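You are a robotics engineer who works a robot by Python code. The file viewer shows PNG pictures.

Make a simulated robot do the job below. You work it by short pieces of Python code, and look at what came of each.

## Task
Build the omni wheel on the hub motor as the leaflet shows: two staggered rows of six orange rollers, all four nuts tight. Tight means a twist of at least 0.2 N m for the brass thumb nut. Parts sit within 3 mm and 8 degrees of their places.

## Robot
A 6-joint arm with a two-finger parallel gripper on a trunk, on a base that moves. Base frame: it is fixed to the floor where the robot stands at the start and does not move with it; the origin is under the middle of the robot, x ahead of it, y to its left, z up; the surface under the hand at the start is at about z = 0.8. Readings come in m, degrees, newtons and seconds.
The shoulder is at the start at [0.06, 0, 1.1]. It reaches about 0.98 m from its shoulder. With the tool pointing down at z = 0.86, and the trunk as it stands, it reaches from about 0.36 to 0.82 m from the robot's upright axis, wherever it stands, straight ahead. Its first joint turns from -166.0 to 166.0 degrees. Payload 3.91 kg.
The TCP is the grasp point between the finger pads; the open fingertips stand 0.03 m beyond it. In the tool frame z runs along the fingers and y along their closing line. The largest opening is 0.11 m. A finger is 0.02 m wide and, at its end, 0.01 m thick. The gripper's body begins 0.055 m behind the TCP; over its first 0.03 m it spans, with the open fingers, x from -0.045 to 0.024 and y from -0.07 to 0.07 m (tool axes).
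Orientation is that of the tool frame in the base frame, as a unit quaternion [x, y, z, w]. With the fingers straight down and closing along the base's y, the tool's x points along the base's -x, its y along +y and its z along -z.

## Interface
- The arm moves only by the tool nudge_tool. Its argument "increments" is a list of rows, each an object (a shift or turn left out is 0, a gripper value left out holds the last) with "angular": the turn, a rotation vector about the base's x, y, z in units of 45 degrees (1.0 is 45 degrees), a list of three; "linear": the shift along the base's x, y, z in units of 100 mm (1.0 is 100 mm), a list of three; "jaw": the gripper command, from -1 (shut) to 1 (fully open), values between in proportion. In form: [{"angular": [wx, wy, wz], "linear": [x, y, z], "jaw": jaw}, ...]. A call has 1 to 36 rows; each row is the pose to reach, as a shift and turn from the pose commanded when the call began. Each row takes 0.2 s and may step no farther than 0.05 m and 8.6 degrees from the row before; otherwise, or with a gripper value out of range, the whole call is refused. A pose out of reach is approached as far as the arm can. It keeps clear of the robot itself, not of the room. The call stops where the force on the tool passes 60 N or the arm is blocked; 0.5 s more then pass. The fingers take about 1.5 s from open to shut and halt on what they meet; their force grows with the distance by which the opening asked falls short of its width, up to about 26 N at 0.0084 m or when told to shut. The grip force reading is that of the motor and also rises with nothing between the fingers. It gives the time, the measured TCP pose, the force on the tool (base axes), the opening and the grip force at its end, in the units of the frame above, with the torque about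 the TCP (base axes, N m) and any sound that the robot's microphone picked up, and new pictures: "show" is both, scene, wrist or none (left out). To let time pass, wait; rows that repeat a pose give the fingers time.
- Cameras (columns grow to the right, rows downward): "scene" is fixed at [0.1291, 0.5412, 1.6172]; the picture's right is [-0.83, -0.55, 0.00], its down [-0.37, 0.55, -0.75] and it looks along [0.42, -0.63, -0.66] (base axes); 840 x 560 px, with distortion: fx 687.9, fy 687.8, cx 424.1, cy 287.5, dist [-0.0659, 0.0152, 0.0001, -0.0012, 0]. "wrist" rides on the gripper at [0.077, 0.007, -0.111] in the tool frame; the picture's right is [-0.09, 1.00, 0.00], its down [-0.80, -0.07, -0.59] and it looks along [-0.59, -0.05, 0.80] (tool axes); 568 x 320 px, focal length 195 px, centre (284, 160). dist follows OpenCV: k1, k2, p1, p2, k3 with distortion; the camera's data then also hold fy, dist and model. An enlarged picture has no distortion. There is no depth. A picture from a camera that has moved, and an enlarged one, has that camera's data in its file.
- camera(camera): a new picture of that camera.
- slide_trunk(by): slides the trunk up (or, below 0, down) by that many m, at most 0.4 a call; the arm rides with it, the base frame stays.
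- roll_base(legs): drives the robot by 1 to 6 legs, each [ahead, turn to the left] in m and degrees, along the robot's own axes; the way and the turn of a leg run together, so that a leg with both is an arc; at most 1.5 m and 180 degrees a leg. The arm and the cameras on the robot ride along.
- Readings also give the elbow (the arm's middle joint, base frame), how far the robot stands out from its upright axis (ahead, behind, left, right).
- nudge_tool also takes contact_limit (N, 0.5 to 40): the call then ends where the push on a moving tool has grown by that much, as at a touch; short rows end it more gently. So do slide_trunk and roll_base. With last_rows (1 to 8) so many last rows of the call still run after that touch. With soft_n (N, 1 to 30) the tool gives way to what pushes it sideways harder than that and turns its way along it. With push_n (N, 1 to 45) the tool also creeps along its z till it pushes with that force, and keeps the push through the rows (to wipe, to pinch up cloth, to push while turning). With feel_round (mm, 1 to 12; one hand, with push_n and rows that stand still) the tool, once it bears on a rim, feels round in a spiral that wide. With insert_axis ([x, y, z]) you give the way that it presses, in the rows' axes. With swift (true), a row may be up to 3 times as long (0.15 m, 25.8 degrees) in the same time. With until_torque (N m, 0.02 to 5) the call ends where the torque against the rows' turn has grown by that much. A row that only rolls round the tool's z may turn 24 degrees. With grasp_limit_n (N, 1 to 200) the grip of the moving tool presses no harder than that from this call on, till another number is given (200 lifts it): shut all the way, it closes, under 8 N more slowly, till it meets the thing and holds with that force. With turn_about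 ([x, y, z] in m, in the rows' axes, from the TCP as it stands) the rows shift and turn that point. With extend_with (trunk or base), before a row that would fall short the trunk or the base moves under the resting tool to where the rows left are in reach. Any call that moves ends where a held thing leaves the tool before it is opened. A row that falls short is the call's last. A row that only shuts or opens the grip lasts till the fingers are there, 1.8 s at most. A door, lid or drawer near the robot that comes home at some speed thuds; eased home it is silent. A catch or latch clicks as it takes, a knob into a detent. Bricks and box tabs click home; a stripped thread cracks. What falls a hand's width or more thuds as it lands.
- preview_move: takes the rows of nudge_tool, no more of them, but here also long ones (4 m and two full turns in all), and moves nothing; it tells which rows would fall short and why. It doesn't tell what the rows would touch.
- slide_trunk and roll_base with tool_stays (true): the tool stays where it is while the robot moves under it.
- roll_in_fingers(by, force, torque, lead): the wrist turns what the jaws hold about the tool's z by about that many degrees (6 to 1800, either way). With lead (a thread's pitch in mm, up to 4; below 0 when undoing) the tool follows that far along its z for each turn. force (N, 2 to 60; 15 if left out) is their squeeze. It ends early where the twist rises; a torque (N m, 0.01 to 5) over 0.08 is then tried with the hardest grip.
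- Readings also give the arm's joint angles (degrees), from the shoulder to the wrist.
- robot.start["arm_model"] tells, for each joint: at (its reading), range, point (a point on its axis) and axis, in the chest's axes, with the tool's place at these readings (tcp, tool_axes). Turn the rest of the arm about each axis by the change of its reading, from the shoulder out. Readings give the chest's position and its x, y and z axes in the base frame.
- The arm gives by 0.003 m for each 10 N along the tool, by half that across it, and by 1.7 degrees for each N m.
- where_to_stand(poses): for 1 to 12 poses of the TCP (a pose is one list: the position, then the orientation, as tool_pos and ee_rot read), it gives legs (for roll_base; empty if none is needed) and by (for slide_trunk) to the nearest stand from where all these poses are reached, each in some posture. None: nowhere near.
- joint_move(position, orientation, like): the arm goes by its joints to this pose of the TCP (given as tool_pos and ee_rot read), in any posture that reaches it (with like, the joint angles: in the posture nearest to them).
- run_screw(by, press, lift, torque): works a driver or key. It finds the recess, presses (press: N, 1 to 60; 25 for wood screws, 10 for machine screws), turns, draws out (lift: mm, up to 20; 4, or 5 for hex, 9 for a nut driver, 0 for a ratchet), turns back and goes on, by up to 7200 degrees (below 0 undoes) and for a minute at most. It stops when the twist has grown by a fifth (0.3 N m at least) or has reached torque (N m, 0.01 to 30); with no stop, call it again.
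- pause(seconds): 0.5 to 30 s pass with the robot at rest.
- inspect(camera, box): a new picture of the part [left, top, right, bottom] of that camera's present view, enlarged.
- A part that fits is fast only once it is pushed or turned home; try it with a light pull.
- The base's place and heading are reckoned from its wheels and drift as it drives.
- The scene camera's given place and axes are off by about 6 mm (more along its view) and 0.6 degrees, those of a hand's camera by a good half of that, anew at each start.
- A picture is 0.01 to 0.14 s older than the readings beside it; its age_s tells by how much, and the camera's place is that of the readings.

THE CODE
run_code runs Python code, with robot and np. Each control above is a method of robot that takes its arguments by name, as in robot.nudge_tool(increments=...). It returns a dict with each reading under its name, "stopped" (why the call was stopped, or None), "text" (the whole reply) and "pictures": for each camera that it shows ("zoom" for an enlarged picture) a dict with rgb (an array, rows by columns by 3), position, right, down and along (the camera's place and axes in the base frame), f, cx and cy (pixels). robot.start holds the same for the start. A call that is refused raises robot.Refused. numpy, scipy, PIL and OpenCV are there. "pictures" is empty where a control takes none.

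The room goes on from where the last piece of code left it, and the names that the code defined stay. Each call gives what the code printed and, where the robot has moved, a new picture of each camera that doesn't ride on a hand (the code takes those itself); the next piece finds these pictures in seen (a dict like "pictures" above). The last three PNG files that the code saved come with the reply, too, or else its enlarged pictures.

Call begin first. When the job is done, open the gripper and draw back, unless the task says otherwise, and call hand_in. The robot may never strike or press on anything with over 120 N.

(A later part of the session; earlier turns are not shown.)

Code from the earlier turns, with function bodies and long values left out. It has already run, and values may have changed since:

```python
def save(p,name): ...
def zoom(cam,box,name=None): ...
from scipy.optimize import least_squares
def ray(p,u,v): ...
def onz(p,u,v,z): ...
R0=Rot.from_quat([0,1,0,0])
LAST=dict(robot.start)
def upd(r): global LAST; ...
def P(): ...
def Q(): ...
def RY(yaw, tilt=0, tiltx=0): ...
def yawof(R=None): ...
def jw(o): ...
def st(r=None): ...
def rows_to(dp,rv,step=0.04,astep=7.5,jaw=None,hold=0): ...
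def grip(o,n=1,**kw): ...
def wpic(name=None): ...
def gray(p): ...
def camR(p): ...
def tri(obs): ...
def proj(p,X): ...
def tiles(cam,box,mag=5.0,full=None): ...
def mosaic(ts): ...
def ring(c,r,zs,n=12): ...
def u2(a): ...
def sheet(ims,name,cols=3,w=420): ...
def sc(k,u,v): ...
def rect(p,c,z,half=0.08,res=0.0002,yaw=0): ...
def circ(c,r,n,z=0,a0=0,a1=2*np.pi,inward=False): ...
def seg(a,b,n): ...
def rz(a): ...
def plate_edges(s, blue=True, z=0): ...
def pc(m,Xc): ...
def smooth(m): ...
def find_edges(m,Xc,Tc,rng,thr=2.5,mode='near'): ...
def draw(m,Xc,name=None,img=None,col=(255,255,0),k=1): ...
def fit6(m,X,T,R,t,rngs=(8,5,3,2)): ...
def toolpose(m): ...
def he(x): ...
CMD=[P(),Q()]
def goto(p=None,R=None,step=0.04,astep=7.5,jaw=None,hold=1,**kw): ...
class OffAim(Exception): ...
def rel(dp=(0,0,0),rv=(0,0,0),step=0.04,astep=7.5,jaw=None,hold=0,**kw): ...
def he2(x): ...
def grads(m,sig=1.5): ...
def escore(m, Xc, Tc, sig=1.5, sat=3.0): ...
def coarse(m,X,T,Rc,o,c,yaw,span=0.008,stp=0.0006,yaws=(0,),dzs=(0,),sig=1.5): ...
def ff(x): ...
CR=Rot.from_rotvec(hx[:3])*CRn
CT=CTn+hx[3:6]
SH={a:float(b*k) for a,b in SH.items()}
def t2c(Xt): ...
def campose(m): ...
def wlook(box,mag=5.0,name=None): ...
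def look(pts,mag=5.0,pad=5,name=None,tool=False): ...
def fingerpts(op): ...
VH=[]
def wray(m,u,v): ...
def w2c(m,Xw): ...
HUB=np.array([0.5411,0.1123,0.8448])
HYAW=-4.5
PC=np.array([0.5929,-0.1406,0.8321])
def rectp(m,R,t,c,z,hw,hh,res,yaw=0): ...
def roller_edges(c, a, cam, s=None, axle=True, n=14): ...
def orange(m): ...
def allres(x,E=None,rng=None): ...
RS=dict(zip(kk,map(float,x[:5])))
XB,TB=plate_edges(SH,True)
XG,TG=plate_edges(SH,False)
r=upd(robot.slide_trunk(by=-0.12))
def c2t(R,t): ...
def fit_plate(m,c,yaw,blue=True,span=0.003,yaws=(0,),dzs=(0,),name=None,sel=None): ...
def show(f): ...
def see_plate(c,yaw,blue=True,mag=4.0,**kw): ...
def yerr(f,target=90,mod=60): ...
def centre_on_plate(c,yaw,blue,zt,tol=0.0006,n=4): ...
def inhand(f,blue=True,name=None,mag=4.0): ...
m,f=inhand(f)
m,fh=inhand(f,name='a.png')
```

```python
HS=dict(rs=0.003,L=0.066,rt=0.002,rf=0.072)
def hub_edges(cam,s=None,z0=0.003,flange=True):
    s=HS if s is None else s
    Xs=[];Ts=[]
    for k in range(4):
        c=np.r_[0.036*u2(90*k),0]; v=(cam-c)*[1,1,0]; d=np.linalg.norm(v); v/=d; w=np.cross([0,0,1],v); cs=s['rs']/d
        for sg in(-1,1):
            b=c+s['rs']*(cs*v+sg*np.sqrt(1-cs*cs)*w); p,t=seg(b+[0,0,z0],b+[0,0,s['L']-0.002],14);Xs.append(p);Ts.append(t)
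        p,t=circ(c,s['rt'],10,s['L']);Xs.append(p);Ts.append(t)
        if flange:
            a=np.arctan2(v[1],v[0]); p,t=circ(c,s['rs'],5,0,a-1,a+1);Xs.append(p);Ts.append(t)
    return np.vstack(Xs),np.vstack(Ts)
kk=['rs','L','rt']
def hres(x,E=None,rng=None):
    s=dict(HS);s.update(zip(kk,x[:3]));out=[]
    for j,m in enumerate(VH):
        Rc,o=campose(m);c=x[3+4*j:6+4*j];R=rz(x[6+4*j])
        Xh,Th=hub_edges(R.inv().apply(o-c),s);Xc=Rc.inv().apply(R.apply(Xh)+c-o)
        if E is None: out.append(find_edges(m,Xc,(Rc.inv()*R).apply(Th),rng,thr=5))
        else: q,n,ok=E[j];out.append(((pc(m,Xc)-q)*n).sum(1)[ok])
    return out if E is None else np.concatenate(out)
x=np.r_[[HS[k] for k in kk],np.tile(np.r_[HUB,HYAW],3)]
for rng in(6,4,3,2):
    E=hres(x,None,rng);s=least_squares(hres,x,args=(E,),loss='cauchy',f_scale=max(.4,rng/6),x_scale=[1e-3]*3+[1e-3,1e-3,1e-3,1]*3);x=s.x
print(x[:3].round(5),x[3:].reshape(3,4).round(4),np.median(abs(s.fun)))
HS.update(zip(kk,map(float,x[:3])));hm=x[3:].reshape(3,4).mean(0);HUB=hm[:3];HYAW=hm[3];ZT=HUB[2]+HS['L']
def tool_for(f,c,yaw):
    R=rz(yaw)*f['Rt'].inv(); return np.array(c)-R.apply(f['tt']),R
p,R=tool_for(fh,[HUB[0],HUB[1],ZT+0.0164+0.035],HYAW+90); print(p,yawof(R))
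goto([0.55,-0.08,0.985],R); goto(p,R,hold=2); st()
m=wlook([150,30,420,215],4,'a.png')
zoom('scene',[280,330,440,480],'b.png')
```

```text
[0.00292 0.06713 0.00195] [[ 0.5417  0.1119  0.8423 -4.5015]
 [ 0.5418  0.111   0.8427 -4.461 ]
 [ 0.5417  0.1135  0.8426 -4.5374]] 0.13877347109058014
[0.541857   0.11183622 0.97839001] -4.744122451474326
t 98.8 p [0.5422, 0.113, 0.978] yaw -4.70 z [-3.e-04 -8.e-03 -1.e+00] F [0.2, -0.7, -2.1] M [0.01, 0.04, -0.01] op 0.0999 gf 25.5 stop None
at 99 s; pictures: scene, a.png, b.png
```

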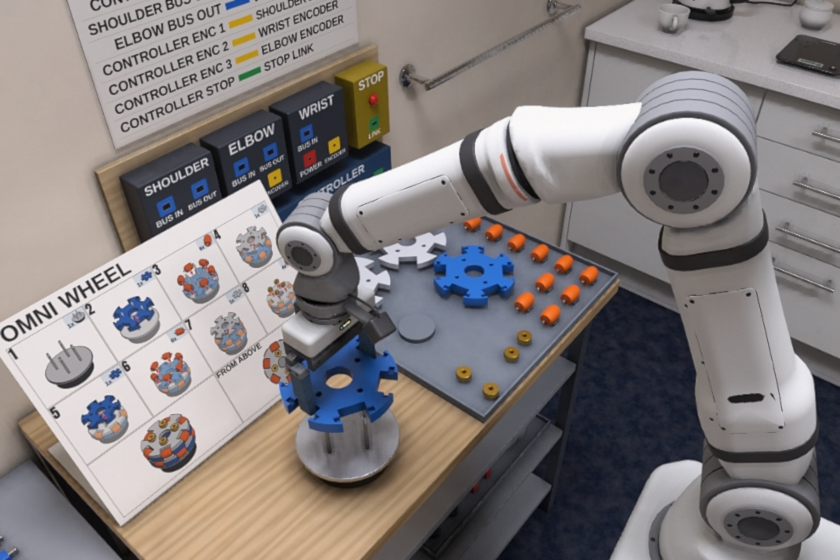

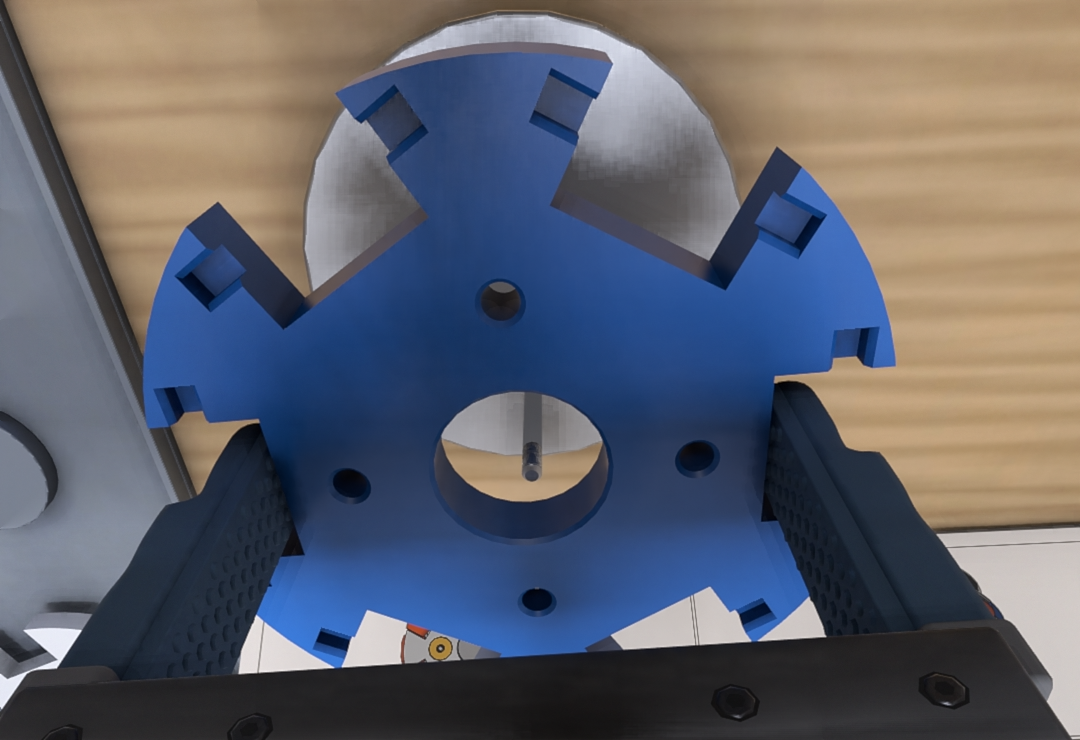

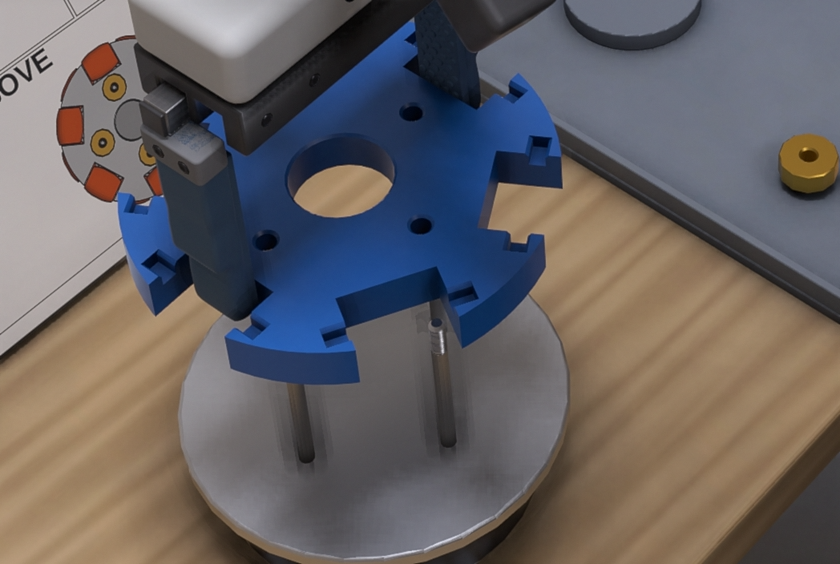

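```python
# flange rim from the stored views (far half, where the silhouette is the top edge)
xs=x[3:].reshape(3,4)
for j,mm in enumerate(VH):
    Rc,o=campose(mm);c=xs[j,:3];v=o-c;a=np.arctan2(v[1],v[0]);best=[]
    for r_ in np.arange(0.068,0.076,0.0001):
        p_,t_=circ(c,r_,80,c[2]-0.001,a+1.2,a+2*np.pi-1.2);best.append((escore(mm,Rc.inv().apply(p_-o),Rc.inv().apply(t_),0.8,20),r_))
    b=np.array(best);i=[k for k in range(1,len(b)-1) if b[k,0]>b[k-1,0] and b[k,0]>=b[k+1,0] and b[k,0]>0.2];print(b[i].round(4))
def plate_mask(f,Xc,th):
    # True where the point Xc (camera frame) is not hidden by the held plate
    cam=f['R'].inv().apply(-f['t']);Xp=f['R'].inv().apply(Xc-f['t']);vis=np.ones(len(Xc),bool)
    for z in(0,-th/2,-th):
        s=(z-cam[2])/(Xp[:,2]-cam[2]);q=cam+(Xp-cam)*s[:,None];r_=np.hypot(q[:,0],q[:,1])
        free=(r_>SH['Ro']+0.001)|(r_<0.017)
        for k in range(6):
            w=rz(-60*k).apply(q);free|=(w[:,0]>0.051)&(abs(w[:,1])<0.016)
        vis&=free|(s>1)
    return vis
def hub_seen(m,f,th=0.0164,name=None):
    Rc,o=campose(m);c=HUB.copy();R=rz(HYAW)
    for rng in(8,6,4,3,2):
        Xh,Th=hub_edges(R.inv().apply(o-c));p_,t_=circ((0,0),HS['rf'],160,-0.001);Xh=np.vstack([Xh,p_]);Th=np.vstack([Th,t_])
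        Xc=Rc.inv().apply(R.apply(Xh)+c-o);vis=plate_mask(f,Xc,th);Xh,Th,Xc=Xh[vis],Th[vis],Xc[vis]
        q,n,ok=find_edges(m,Xc,(Rc.inv()*R).apply(Th),rng,thr=8)
        s=least_squares(lambda d:((pc(m,Xc+Rc.inv().apply(d))-q)*n).sum(1)[ok],np.zeros(3),loss='cauchy',f_scale=max(.5,rng/5),x_scale=1e-3);c=c+s.x
    if name: draw(m,Xc+Rc.inv().apply(s.x),name,col=(255,0,0))
    return c,ok.sum(),np.median(abs(s.fun))
```

```text
[[0.7603 0.0708]
 [0.488  0.0716]]
[[0.7595 0.0708]
 [0.5563 0.0716]]
[[0.7378 0.0709]
 [0.4965 0.0716]]
at 99 s; pictures: none, as the robot has not moved
```

```python
HS['rf']=0.0716
def plate_vs_hub(f,th=0.0164,name=None):
    m,f=inhand(f,th>0.015); m=wlook([215,25,350,170],5)
    c,n,med=hub_seen(m,f,th,name); Rc,o=campose(m); pw=o+Rc.apply(f['t']); e=(Rc*f['R']).as_euler('xyz',degrees=True)
    d=c-pw; print('hub',c.round(4),n,round(med,2),'hub-plate mm',(d*1000).round(2),'plate eul',e.round(2),'gap %.1f'%((-d[2]-th-HS['L'])*1000))
    return d,e,f
d,e,fh=plate_vs_hub(fh,name='a.png')
rel((d[0],d[1],-0.026),(-e[0]*0.8,-e[1]*0.8,0),step=0.01,hold=2);st()
d,e,fh=plate_vs_hub(fh,name='b.png')
zoom('scene',[290,350,410,470],'c.png')
```

```text
hub [0.5432 0.112  0.8383] 104 0.34 hub-plate mm [   0.41   -1.93 -123.07] plate eul [-0.17  0.37 85.51] gap 39.5
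t 100.0 p [0.544, 0.1099, 0.9522] yaw -4.70 z [ 0.0079 -0.0023 -1.    ] F [-0.6, -0.5, -2.8] M [-0.01, 0.02, -0.01] op 0.0999 gf 25.9 stop None
hub [0.5418 0.1121 0.8425] 64 0.43 hub-plate mm [ -2.71   1.17 -91.36] plate eul [-0.56  0.   85.54] gap 7.8
at 100 s; pictures: scene, a.png, b.png, c.png
```

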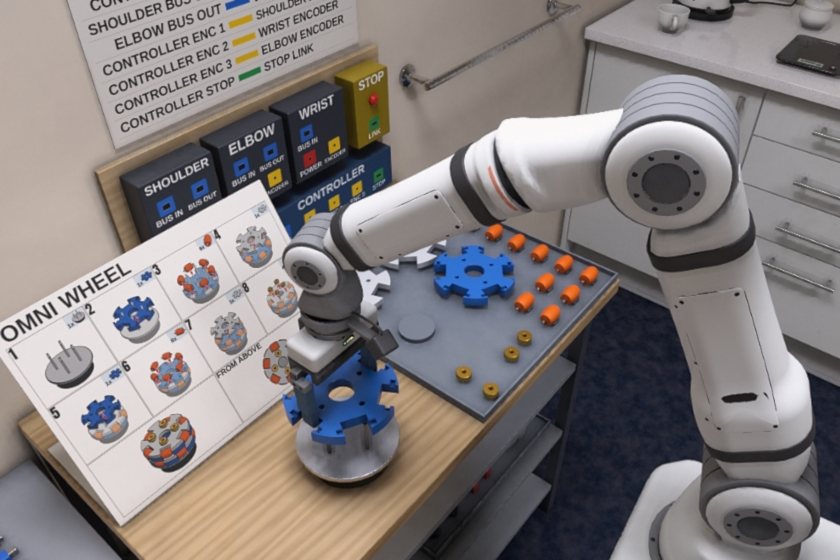

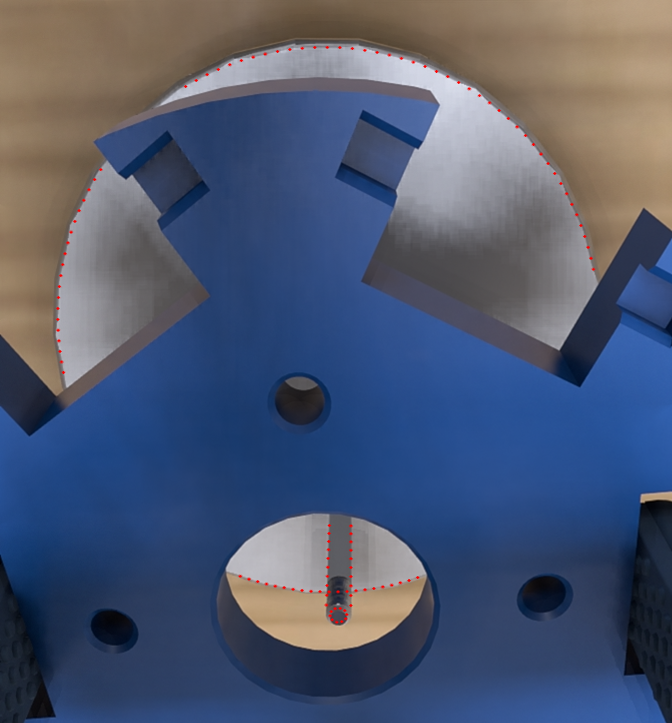

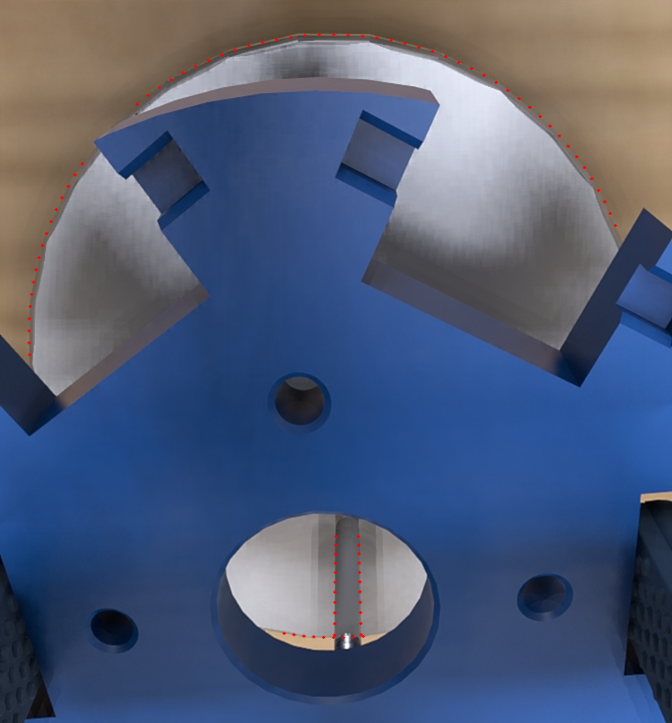

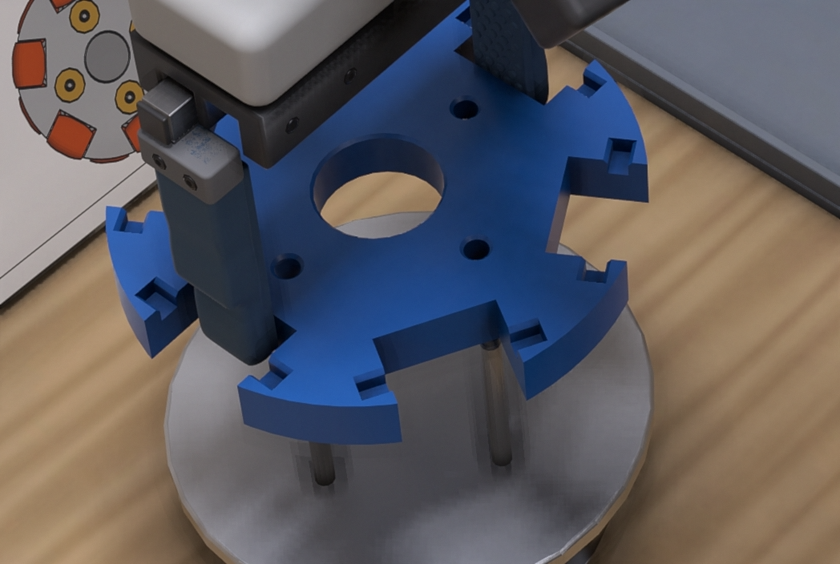

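```python
def level(Rw):
    n=Rw.apply([0,0,1]); return np.degrees(np.cross(n,[0,0,1]))
def plate_vs_hub(f,th=0.0164,name=None):
    m,f=inhand(f,th>0.015); m=wlook([215,25,350,170],5)
    c,n,med=hub_seen(m,f,th,name); Rc,o=campose(m); pw=o+Rc.apply(f['t']); Rw=Rc*f['R']
    e=level(Rw); e[2]=(HYAW-Rw.as_euler('xyz',degrees=True)[2]+45)%90-45
    d=c-pw; print('hub',c.round(4),n,round(med,2),'hub-plate mm',(d*1000).round(2),'by readings',((HUB-pw)*1000).round(2),'rot',e.round(2),'gap %.1f'%((-d[2]-th-HS['L'])*1000))
    return d,e,f
d,e,fh=plate_vs_hub(fh)
rel((d[0]*0.7,d[1]*0.7,-0.002),e*0.8,hold=2);st()
d,e,fh=plate_vs_hub(fh,name='a.png')
```

```text
hub [0.5418 0.1122 0.8425] 64 0.41 hub-plate mm [ -2.74   1.18 -91.33] by readings [ -2.81   1.17 -91.36] rot [ 0.05  0.56 -0.04] gap 7.8
t 100.6 p [0.5425, 0.1128, 0.9496] yaw -4.59 z [-0.0061 -0.0018 -1.    ] F [-0.2, 0.8, -2.4] M [0.03, 0.03, 0.0] op 0.0999 gf 25.7 stop None
hub [0.5427 0.1132 0.8377] 70 0.42 hub-plate mm [  0.46  -0.24 -94.03] by readings [ -0.52  -1.29 -89.23] rot [-0.02 -0.21 -0.1 ] gap 10.5
at 101 s; pictures: scene, a.png
```

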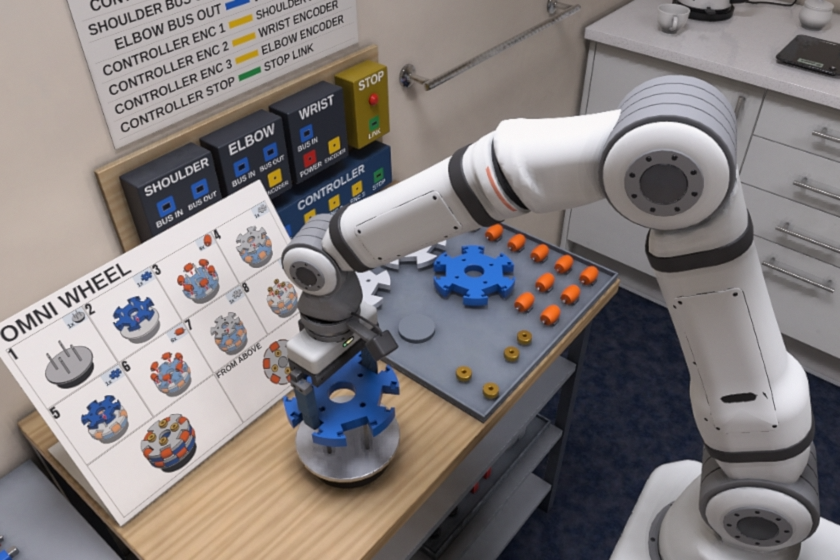

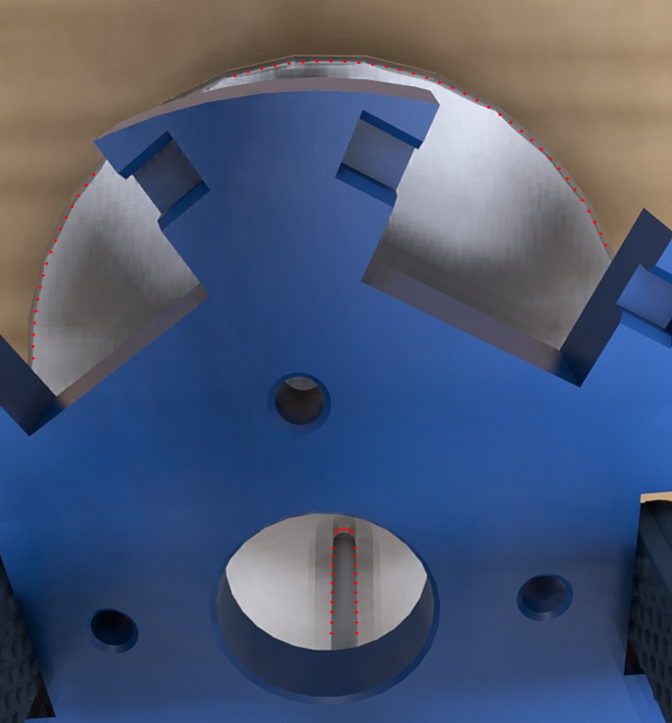

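```python
def mf(r=None):
    r=LAST if r is None else r
    return np.array(r.get('mean force',r['ft_force']))
rel((-0.0004,-0.0003,0),hold=1)
for i in range(3):
    r=rel((0,0,-0.006),step=0.002,hold=3,contact_limit=5); st(); print(mf())
    if r['stopped']: break
m,f=inhand(fh,name='a.png'); show(f)
```

```text
t 102.5 p [0.5427, 0.1108, 0.9435] yaw -4.59 z [-0.0061 -0.0018 -1.    ] F [0.3, -0.2, -2.1] M [-0.01, 0.02, 0.01] op 0.0999 gf 26.2 stop None
[-0.07  0.35 -2.54]
t 103.9 p [0.5418, 0.1108, 0.9366] yaw -4.70 z [-0.0039  0.0022 -1.    ] F [-0.1, 2.9, -3.3] M [0.06, -0.02, -0.01] op 0.0999 gf 25.6 stop None
[ 0.28  1.95 -2.76]
t 105.3 p [0.5422, 0.1108, 0.9308] yaw -4.70 z [-0.0059  0.0022 -1.    ] F [-1.4, 0.6, -2.9] M [-0.02, 0.02, 0.0] op 0.0999 gf 25.8 stop None
[-0.73  0.64 -3.25]
n 274 med 0.21 world [0.542  0.1119 0.9132] [ 1.400e-01 -6.000e-02  8.554e+01] tool mm [ 0.09  0.34 17.4 ] [-0.15 -0.1  90.24]
at 105 s; pictures: scene, a.png
```

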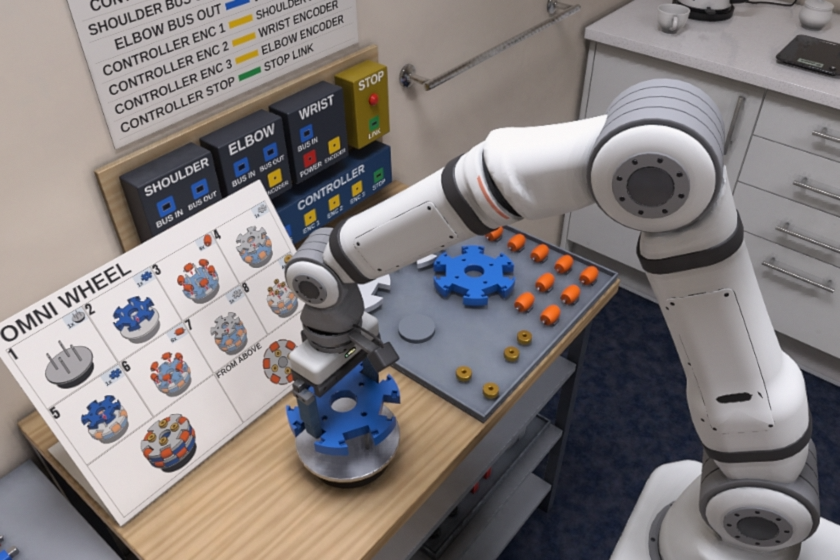

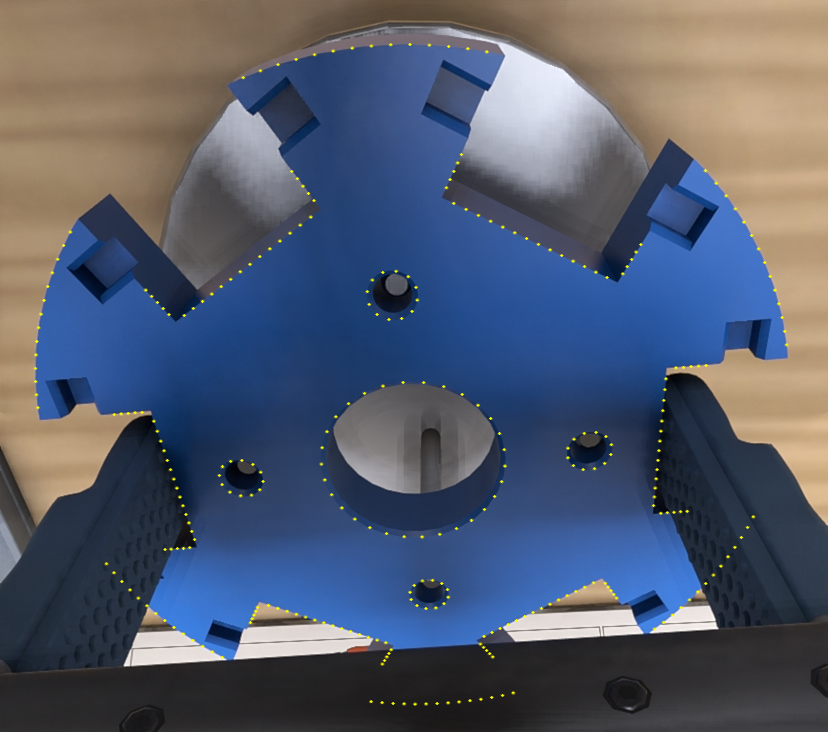

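```python
for dz in(-0.02,-0.025,-0.012):
    r=rel((0,0,dz),step=0.003 if dz<-0.015 else 0.0012,hold=2,contact_limit=6); st(); print(mf())
    if r['stopped']: break
print(r['text'])
m,f=inhand(fh,name='a.png'); show(f)
zoom('scene',[290,380,410,490],'b.png')
```

```text
t 107.3 p [0.5435, 0.1103, 0.9165] yaw -4.81 z [-0.0061 -0.0017 -1.    ] F [0.2, 0.2, -2.5] M [0.02, 0.05, -0.01] op 0.0999 gf 26.0 stop stopped in row 8: the force on the tool changed by as much as was asked; the commanded pose now lies on the row's line, as far along as the tool got
[ 0.2  0.2 -2.5]
time: 107.3
tool_pos: [0.5435, 0.1103, 0.9165]
ee_rot: [0.042, 0.999, -0.001, -0.003]
ft_force: [0.2, 0.2, -2.5]
moment: [0.02, 0.05, -0.01]
opening: 0.0999
grasp_force: 26.0
joint angles: [-13.0, 22.9, 0.0, 107.7, 0.0, 49.6, 17.7]
elbow: [0.2464, 0.0432, 1.333]
joints allow a turn about the tool's z of: [150.0, -190.0]
trunk travel left (down, up): [-0.405, 0.205]
robot x, y, heading: [0.0008, 0.0025, 0.1]
stands out: [0.597, 0.26, 0.263, 0.263]
chest position: [-0.0002, 0.0001, 0.9785]
chest axes: [[1.0, 0.0, -0.0003], [0.0, 1.0, -0.0001], [0.0003, 0.0001, 1.0]]
stopped in row 8: the force on the tool changed by as much as was asked; the commanded pose now lies on the row's line, as far along as the tool got
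n 273 med 0.20 world [0.5424 0.1119 0.8988] [ 0.18 -0.09 85.48] tool mm [ 0.1   0.33 17.41] [-0.14 -0.11 90.24]
at 107 s; pictures: scene, a.png, b.png
```

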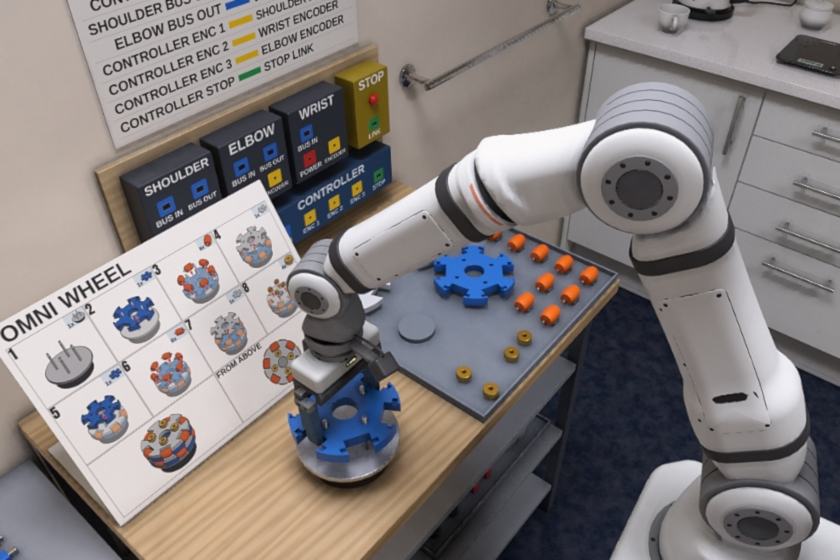

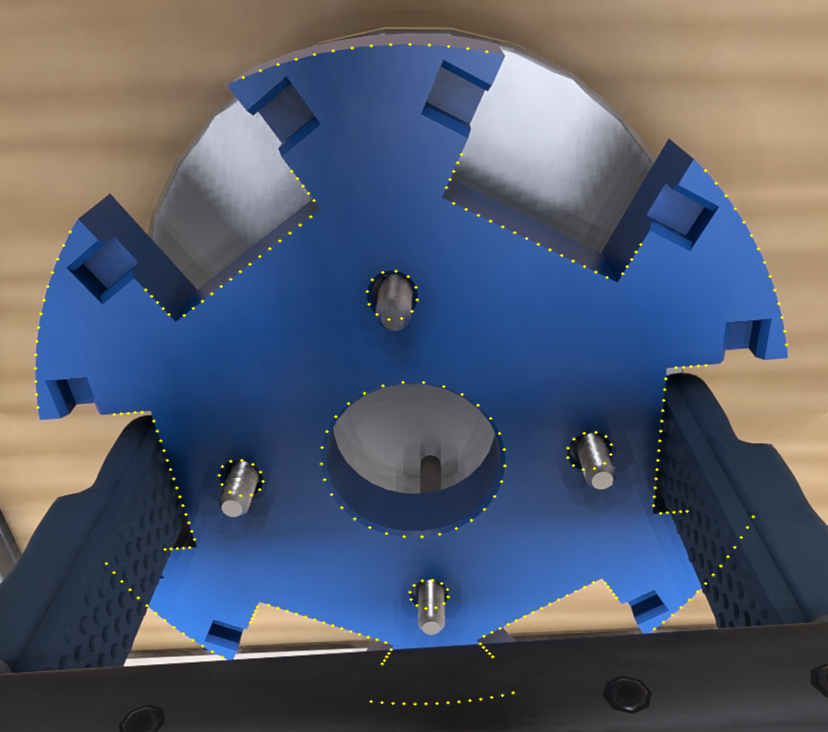

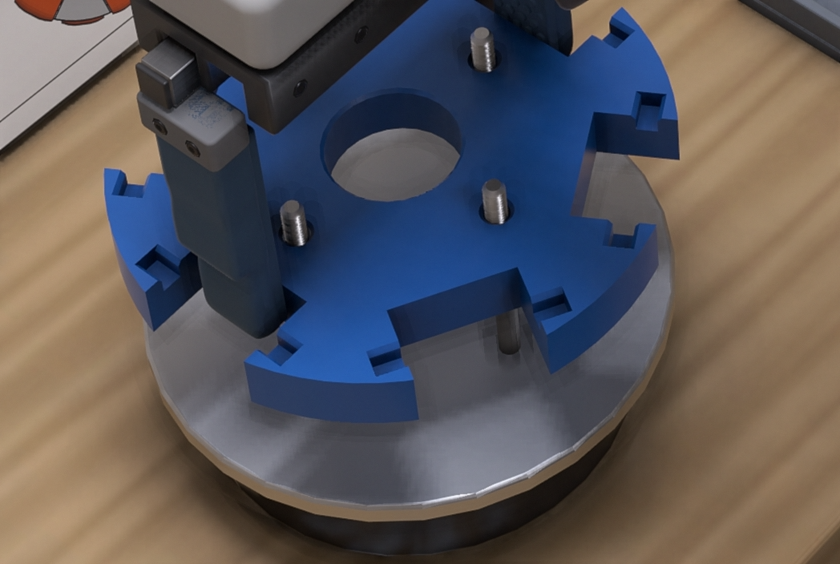

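```python
def slide_down(ztop_goal,f,lim=9,n=8):
    for i in range(n):
        left=P()[2]-f['tt'][2]-ztop_goal
        dz=-(left-0.004) if left>0.007 else -(max(left,0)+0.003)
        r=rel((0,0,dz),step=0.002 if left>0.007 else 0.0007,hold=2,contact_limit=lim); st(); 
        left=P()[2]-f['tt'][2]-ztop_goal; print('left %.1f'%(left*1000),mf())
        if left<0.0035 and (r['stopped'] or mf()[2]>1): break
        if r['stopped'] and np.linalg.norm(mf()-[0,0,-2.5])>6: break
slide_down(0.8435+0.0164,fh)
m,f=inhand(fh,name='a.png'); show(f)
zoom('scene',[290,380,410,490],'b.png')
```

```text
t 111.5 p [0.5426, 0.111, 0.8804] yaw -4.81 z [-6.e-03  3.e-04 -1.e+00] F [-0.6, -0.3, -2.9] M [0.0, 0.01, 0.0] op 0.0999 gf 25.6 stop None
left 3.1 [-0.46  0.07 -2.53]
t 113.9 p [0.5421, 0.1116, 0.8763] yaw -4.59 z [-2.e-03  1.e-04 -1.e+00] F [-0.3, -0.7, 0.8] M [-0.03, -0.11, -0.05] op 0.0999 gf 26.0 stop None
left -1.0 [-0.26 -0.23  0.31]
t 115.5 p [0.5421, 0.1116, 0.8763] yaw -4.59 z [-2.e-03  1.e-04 -1.e+00] F [0.2, -0.2, 7.4] M [-0.21, 0.26, -0.02] op 0.0999 gf 26.3 stop None
left -1.0 [-0.47  0.2   7.77]
n 265 med 0.17 world [0.5424 0.1128 0.8584] [-7.000e-02 -6.000e-02  8.551e+01] tool mm [ 0.11  0.33 17.41] [-0.17 -0.12 90.23]
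at 116 s; pictures: scene, a.png, b.png
```

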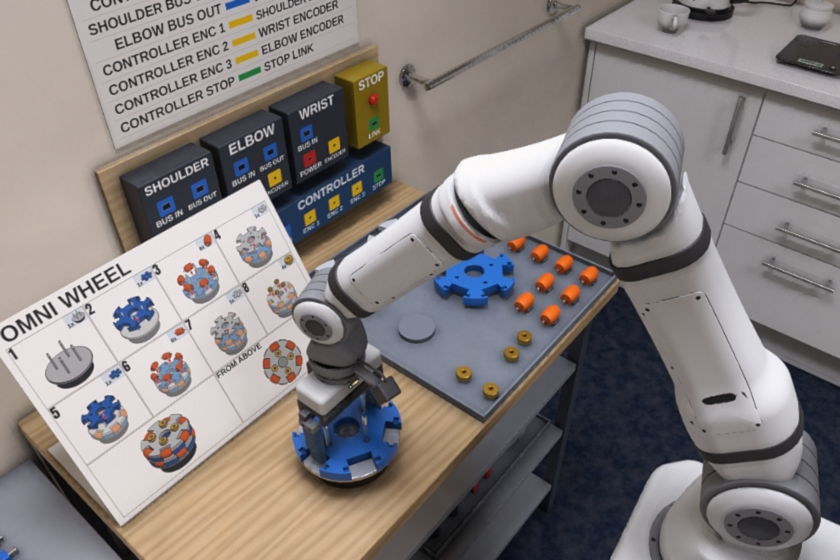

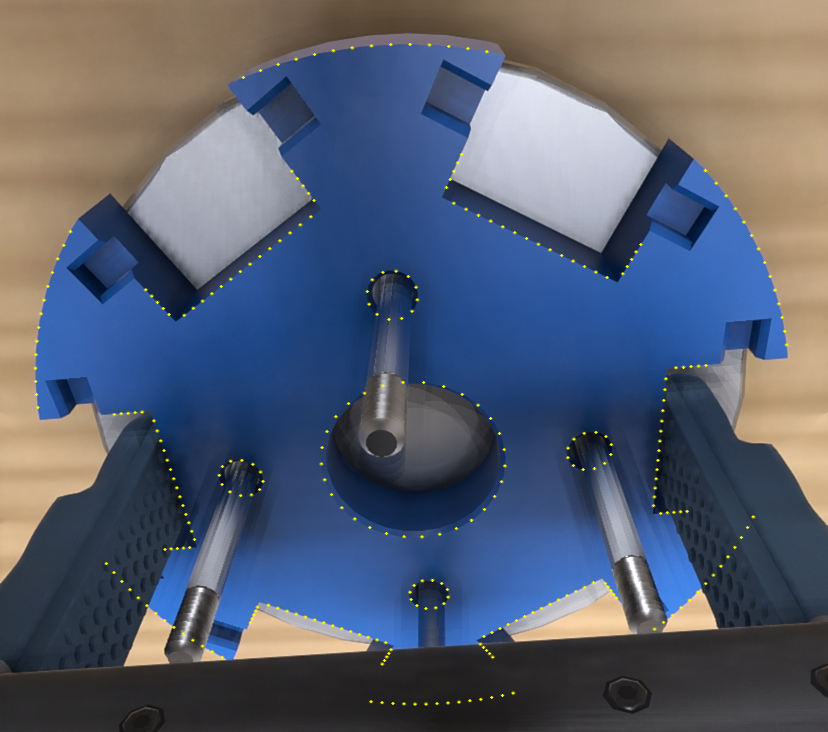

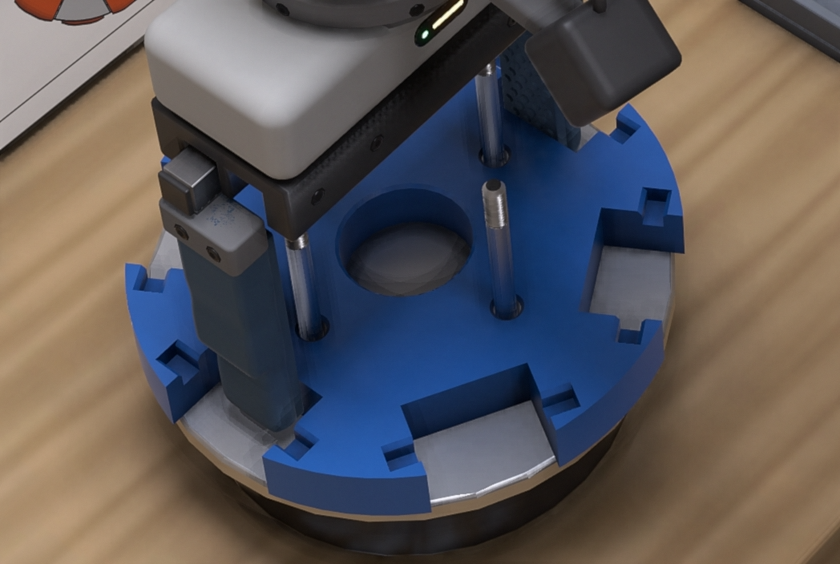

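```python
rel((0,0,0.002)); grip(0.11); st()
rel((0,0,0.02),step=0.005,contact_limit=8); st()
goto([0.52,0.112,0.965],step=0.03,hold=2); st()
m,f=see_plate([HUB[0],HUB[1],0.8588],HYAW+90); show(f); BL=f['tw'].copy(); BYAW=f['eul'][2]
ROL=[np.array([0.4212,-0.2812,0.8185])+i*np.array([-0.0071,-0.0666,0])+k*np.array([0.0517,-0.0055,0]) for i,k in [(0,0),(0,1),(1,0),(1,1)]+[(2,k) for k in range(8)]]
def fit_roller(m,c,a,prior=None,rngs=(14,9,6,4,3,2),name=None,horiz=None):
    # c,a in camera frame; prior=(n,val,sigma): n.c=val
    mo=orange(m); c=np.array(c,float);a=np.array(a,float)
    for rng in rngs:
        Xr,Tr,K=roller_edges(c,a,np.zeros(3),axle=False,n=20); q,n,ok=find_edges(mo,Xr,Tr,rng,thr=18)
        e1=np.cross(a,[0,0,1]);e1/=np.linalg.norm(e1);e2=np.cross(a,e1)
        def f(x):
            aa=a+x[3]*e1+x[4]*e2;aa/=np.linalg.norm(aa)
            r=((pc(m,roller_edges(c+x[:3],aa,np.zeros(3),axle=False,n=20)[0])-q)*n).sum(1)[ok]
            return r
        def g(x):
            r=f(x);fs=max(.4,rng/5);r=np.sign(r)*fs*np.sqrt(np.log1p((r/fs)**2))
            ex=[]
            if prior is not None: ex.append(((c+x[:3])@prior[0]-prior[1])/prior[2])
            if horiz is not None: ex.append((a+x[3]*e1+x[4]*e2)@horiz[0]/horiz[1])
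            return np.r_[r,ex]
        s=least_squares(g,np.zeros(5),x_scale=[1e-3]*3+[.02]*2);c=c+s.x[:3];a=a+s.x[3]*e1+s.x[4]*e2;a/=np.linalg.norm(a)
    if name: draw(m,roller_edges(c,a,np.zeros(3))[0],name,col=(0,255,0),k=2)
    return c,a,int(ok.sum()),float(np.median(abs(f(s.x))))
def see_roller(cw,yaw=83.9,name=None):
    m=look(ring(cw,0.027,[cw[2]-.012,cw[2]+.012]),6,pad=2); Rc,o=campose(m); up=Rc.inv().apply([0,0,1])
    c,a,n,med=fit_roller(m,Rc.inv().apply(cw-o),Rc.inv().apply(np.r_[u2(yaw),0]),prior=(up,cw[2]-o[2],0.001),horiz=(up,0.003),name=name,rngs=(22,14,9,6,4,3,2))
    ct=CT+CR.apply(c);at=CR.apply(a);at*=np.sign(at[0]);aw=Rc.apply(a)
    print('roller n',n,'med %.2f'%med,'world',(o+Rc.apply(c)).round(4),'yaw %.1f'%np.degrees(np.arctan2(aw[1],aw[0])),'tool mm',(ct*1000).round(2),at.round(3))
    return ct,at,o+Rc.apply(c),n
grip(0.038)
goto([ROL[0][0]+0.02,ROL[0][1]+0.05,0.95],RY(-96.1))
goto(ROL[0]+[0,0,0.03+0.022],hold=2,step=0.02); st()
ct,at,cw,n=see_roller(ROL[0],name='a.png')
```

```text
t 116.9 p [0.5424, 0.1116, 0.8762] yaw -4.70 z [-0.0042 -0.0038 -1.    ] F [-0.6, 0.7, 0.0] M [0.02, -0.01, 0.04] op 0.1099 gf 0.0 stop None
t 118.2 p [0.5434, 0.1128, 0.8944] yaw -4.70 z [-0.0042 -0.0038 -1.    ] F [-0.7, 0.1, -0.8] M [0.0, 0.01, 0.03] op 0.1099 gf 0.1 stop None
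t 119.4 p [0.5195, 0.1124, 0.9628] yaw -4.70 z [-0.0042 -0.0038 -1.    ] F [0.1, 0.3, 0.0] M [-0.01, 0.0, 0.0] op 0.1099 gf 0.0 stop None
n 300 med 0.12 world [0.5424 0.1118 0.8583] [-3.000e-02 -3.000e-02  8.555e+01] tool mm [-23.37   1.39 104.05] [-0.3  -0.1  90.21]
t 125.3 p [0.4184, -0.2817, 0.8703] yaw -96.00 z [ 0.0045  0.004  -1.    ] F [0.5, 0.3, -0.4] M [0.01, -0.02, 0.01] op 0.038 gf 0.1 stop None
roller n 56 med 0.33 world [ 0.4214 -0.2827  0.8184] yaw 83.7 tool mm [-0.83  3.51 51.37] [1.    0.003 0.005]
at 125 s; pictures: scene, a.png
```

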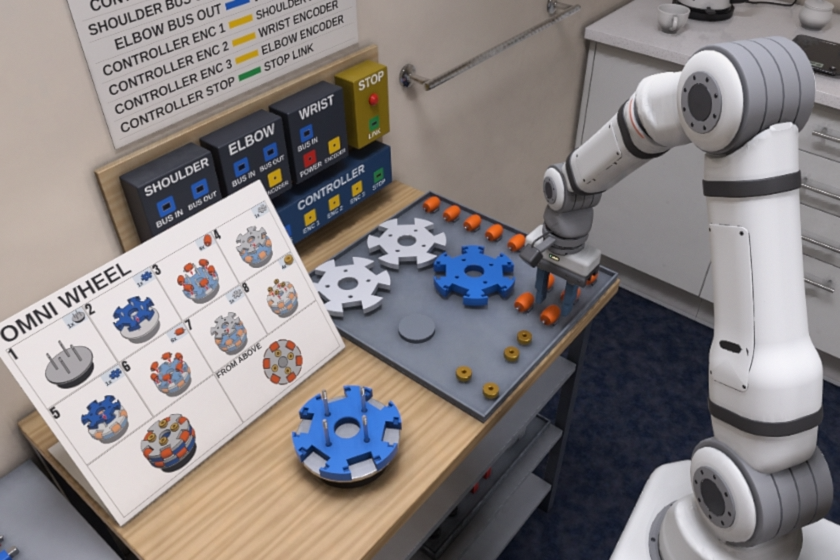

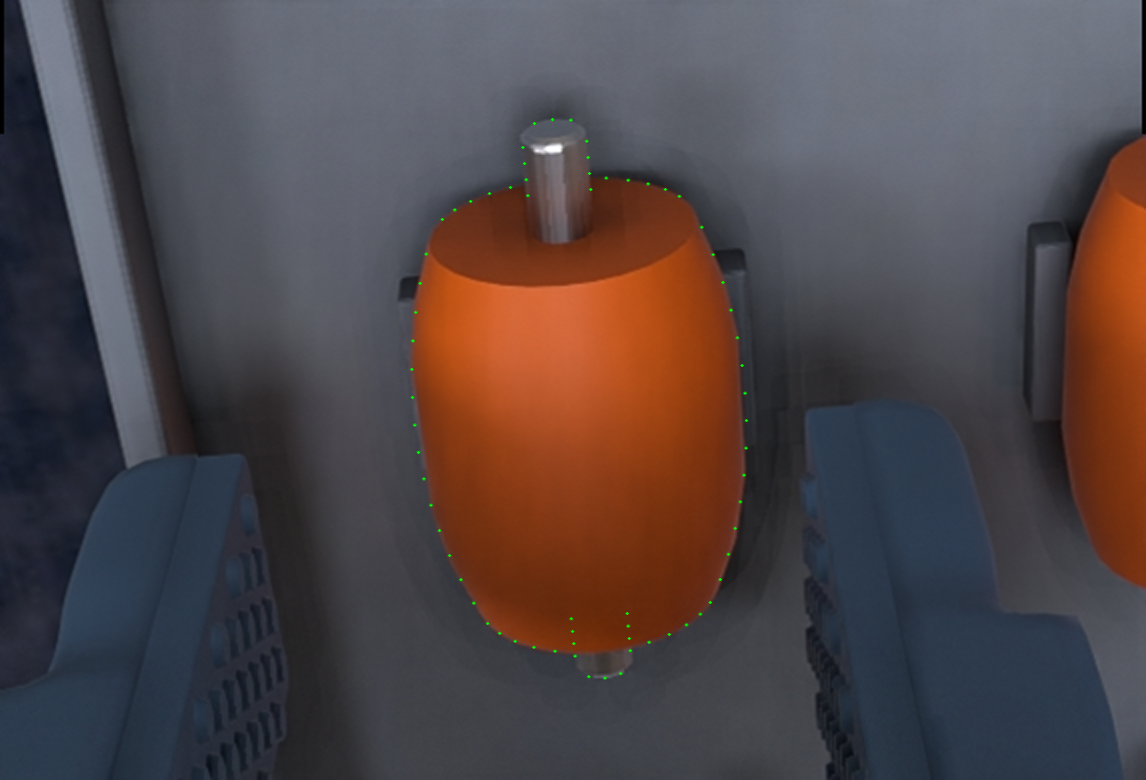

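```python
GY=0.00033
def approach_roller(cw,zt=0.026,yaw=83.9,name=None):
    ct,at,cw2,n=see_roller(cw,yaw); assert n>35
    cw=np.r_[cw2[:2],cw[2]]
    d=Q().apply(ct-[0,GY,0.038]); rel(d,(0,0,-np.degrees(at[1])*0.8),step=0.01,hold=2)
    ct,at,_,n=see_roller(cw,yaw); assert n>35 and abs(ct[1])<0.004
    d=Q().apply(ct-[0,GY,zt]); r=rel(d,step=0.004,hold=2,contact_limit=6); assert not r['stopped']
    for i in range(3):
        ct,at,_,n=see_roller(cw,yaw,name); d=Q().apply(ct-[0,GY,zt])
        if np.abs(d).max()<0.0007 or i==2: break
        rel(d*0.8,hold=2)
    return ct,at
def roller_inhand(ct,at,name=None):
    m=look(ct+np.array([[a,b,c] for a in(-.026,.026) for b in(-.016,.016) for c in(-.012,.012)]),6,pad=2,tool=True)
    c,a,n,med=fit_roller(m,t2c(ct)[0],CR.inv().apply(at),name=name,rngs=(12,8,5,3,2))
    ct=CT+CR.apply(c);at=CR.apply(a);at*=np.sign(at[0])
    print('in hand n',n,'med %.2f'%med,(ct*1000).round(2),np.degrees(at[1:]).round(2)); return ct,at,n
ct,at=approach_roller(ROL[0])
grip(0.021,2); st()
ct,at,n=roller_inhand(ct,at,'a.png')
rel((0,0,0.03),step=0.01,hold=1); st()
ct,at,n=roller_inhand(ct,at,'b.png')
```

```text
roller n 56 med 0.35 world [ 0.4214 -0.2827  0.8185] yaw 83.8 tool mm [-0.81  3.52 51.34] [1.    0.002 0.005]
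roller n 56 med 0.31 world [ 0.4209 -0.2825  0.819 ] yaw 83.6 tool mm [-0.23 -0.16 38.58] [1.    0.005 0.004]
roller n 53 med 0.42 world [ 0.4203 -0.2814  0.8189] yaw 83.6 tool mm [-0.44 -0.75 25.47] [1.    0.005 0.003]
roller n 50 med 0.39 world [ 0.4205 -0.2831  0.8191] yaw 83.8 tool mm [ 0.21  0.2  25.52] [1.    0.002 0.003]
t 129.3 p [0.4216, -0.2812, 0.846] yaw -96.00 z [ 0.003   0.0027 -1.    ] F [0.9, 0.5, 1.1] M [-0.04, 0.01, -0.02] op 0.0242 gf 10.2 stop None
in hand n 47 med 0.31 [ 0.34  0.5  26.26] [0.42 1.09]
t 130.3 p [0.4221, -0.2831, 0.8747] yaw -96.00 z [ 0.0045  0.004  -1.    ] F [0.0, -0.1, 0.5] M [-0.02, -0.01, -0.01] op 0.0242 gf 10.0 stop None
in hand n 45 med 0.28 [ 0.22  0.38 26.53] [-0.32  1.54]
at 130 s; pictures: scene, a.png, b.png
```

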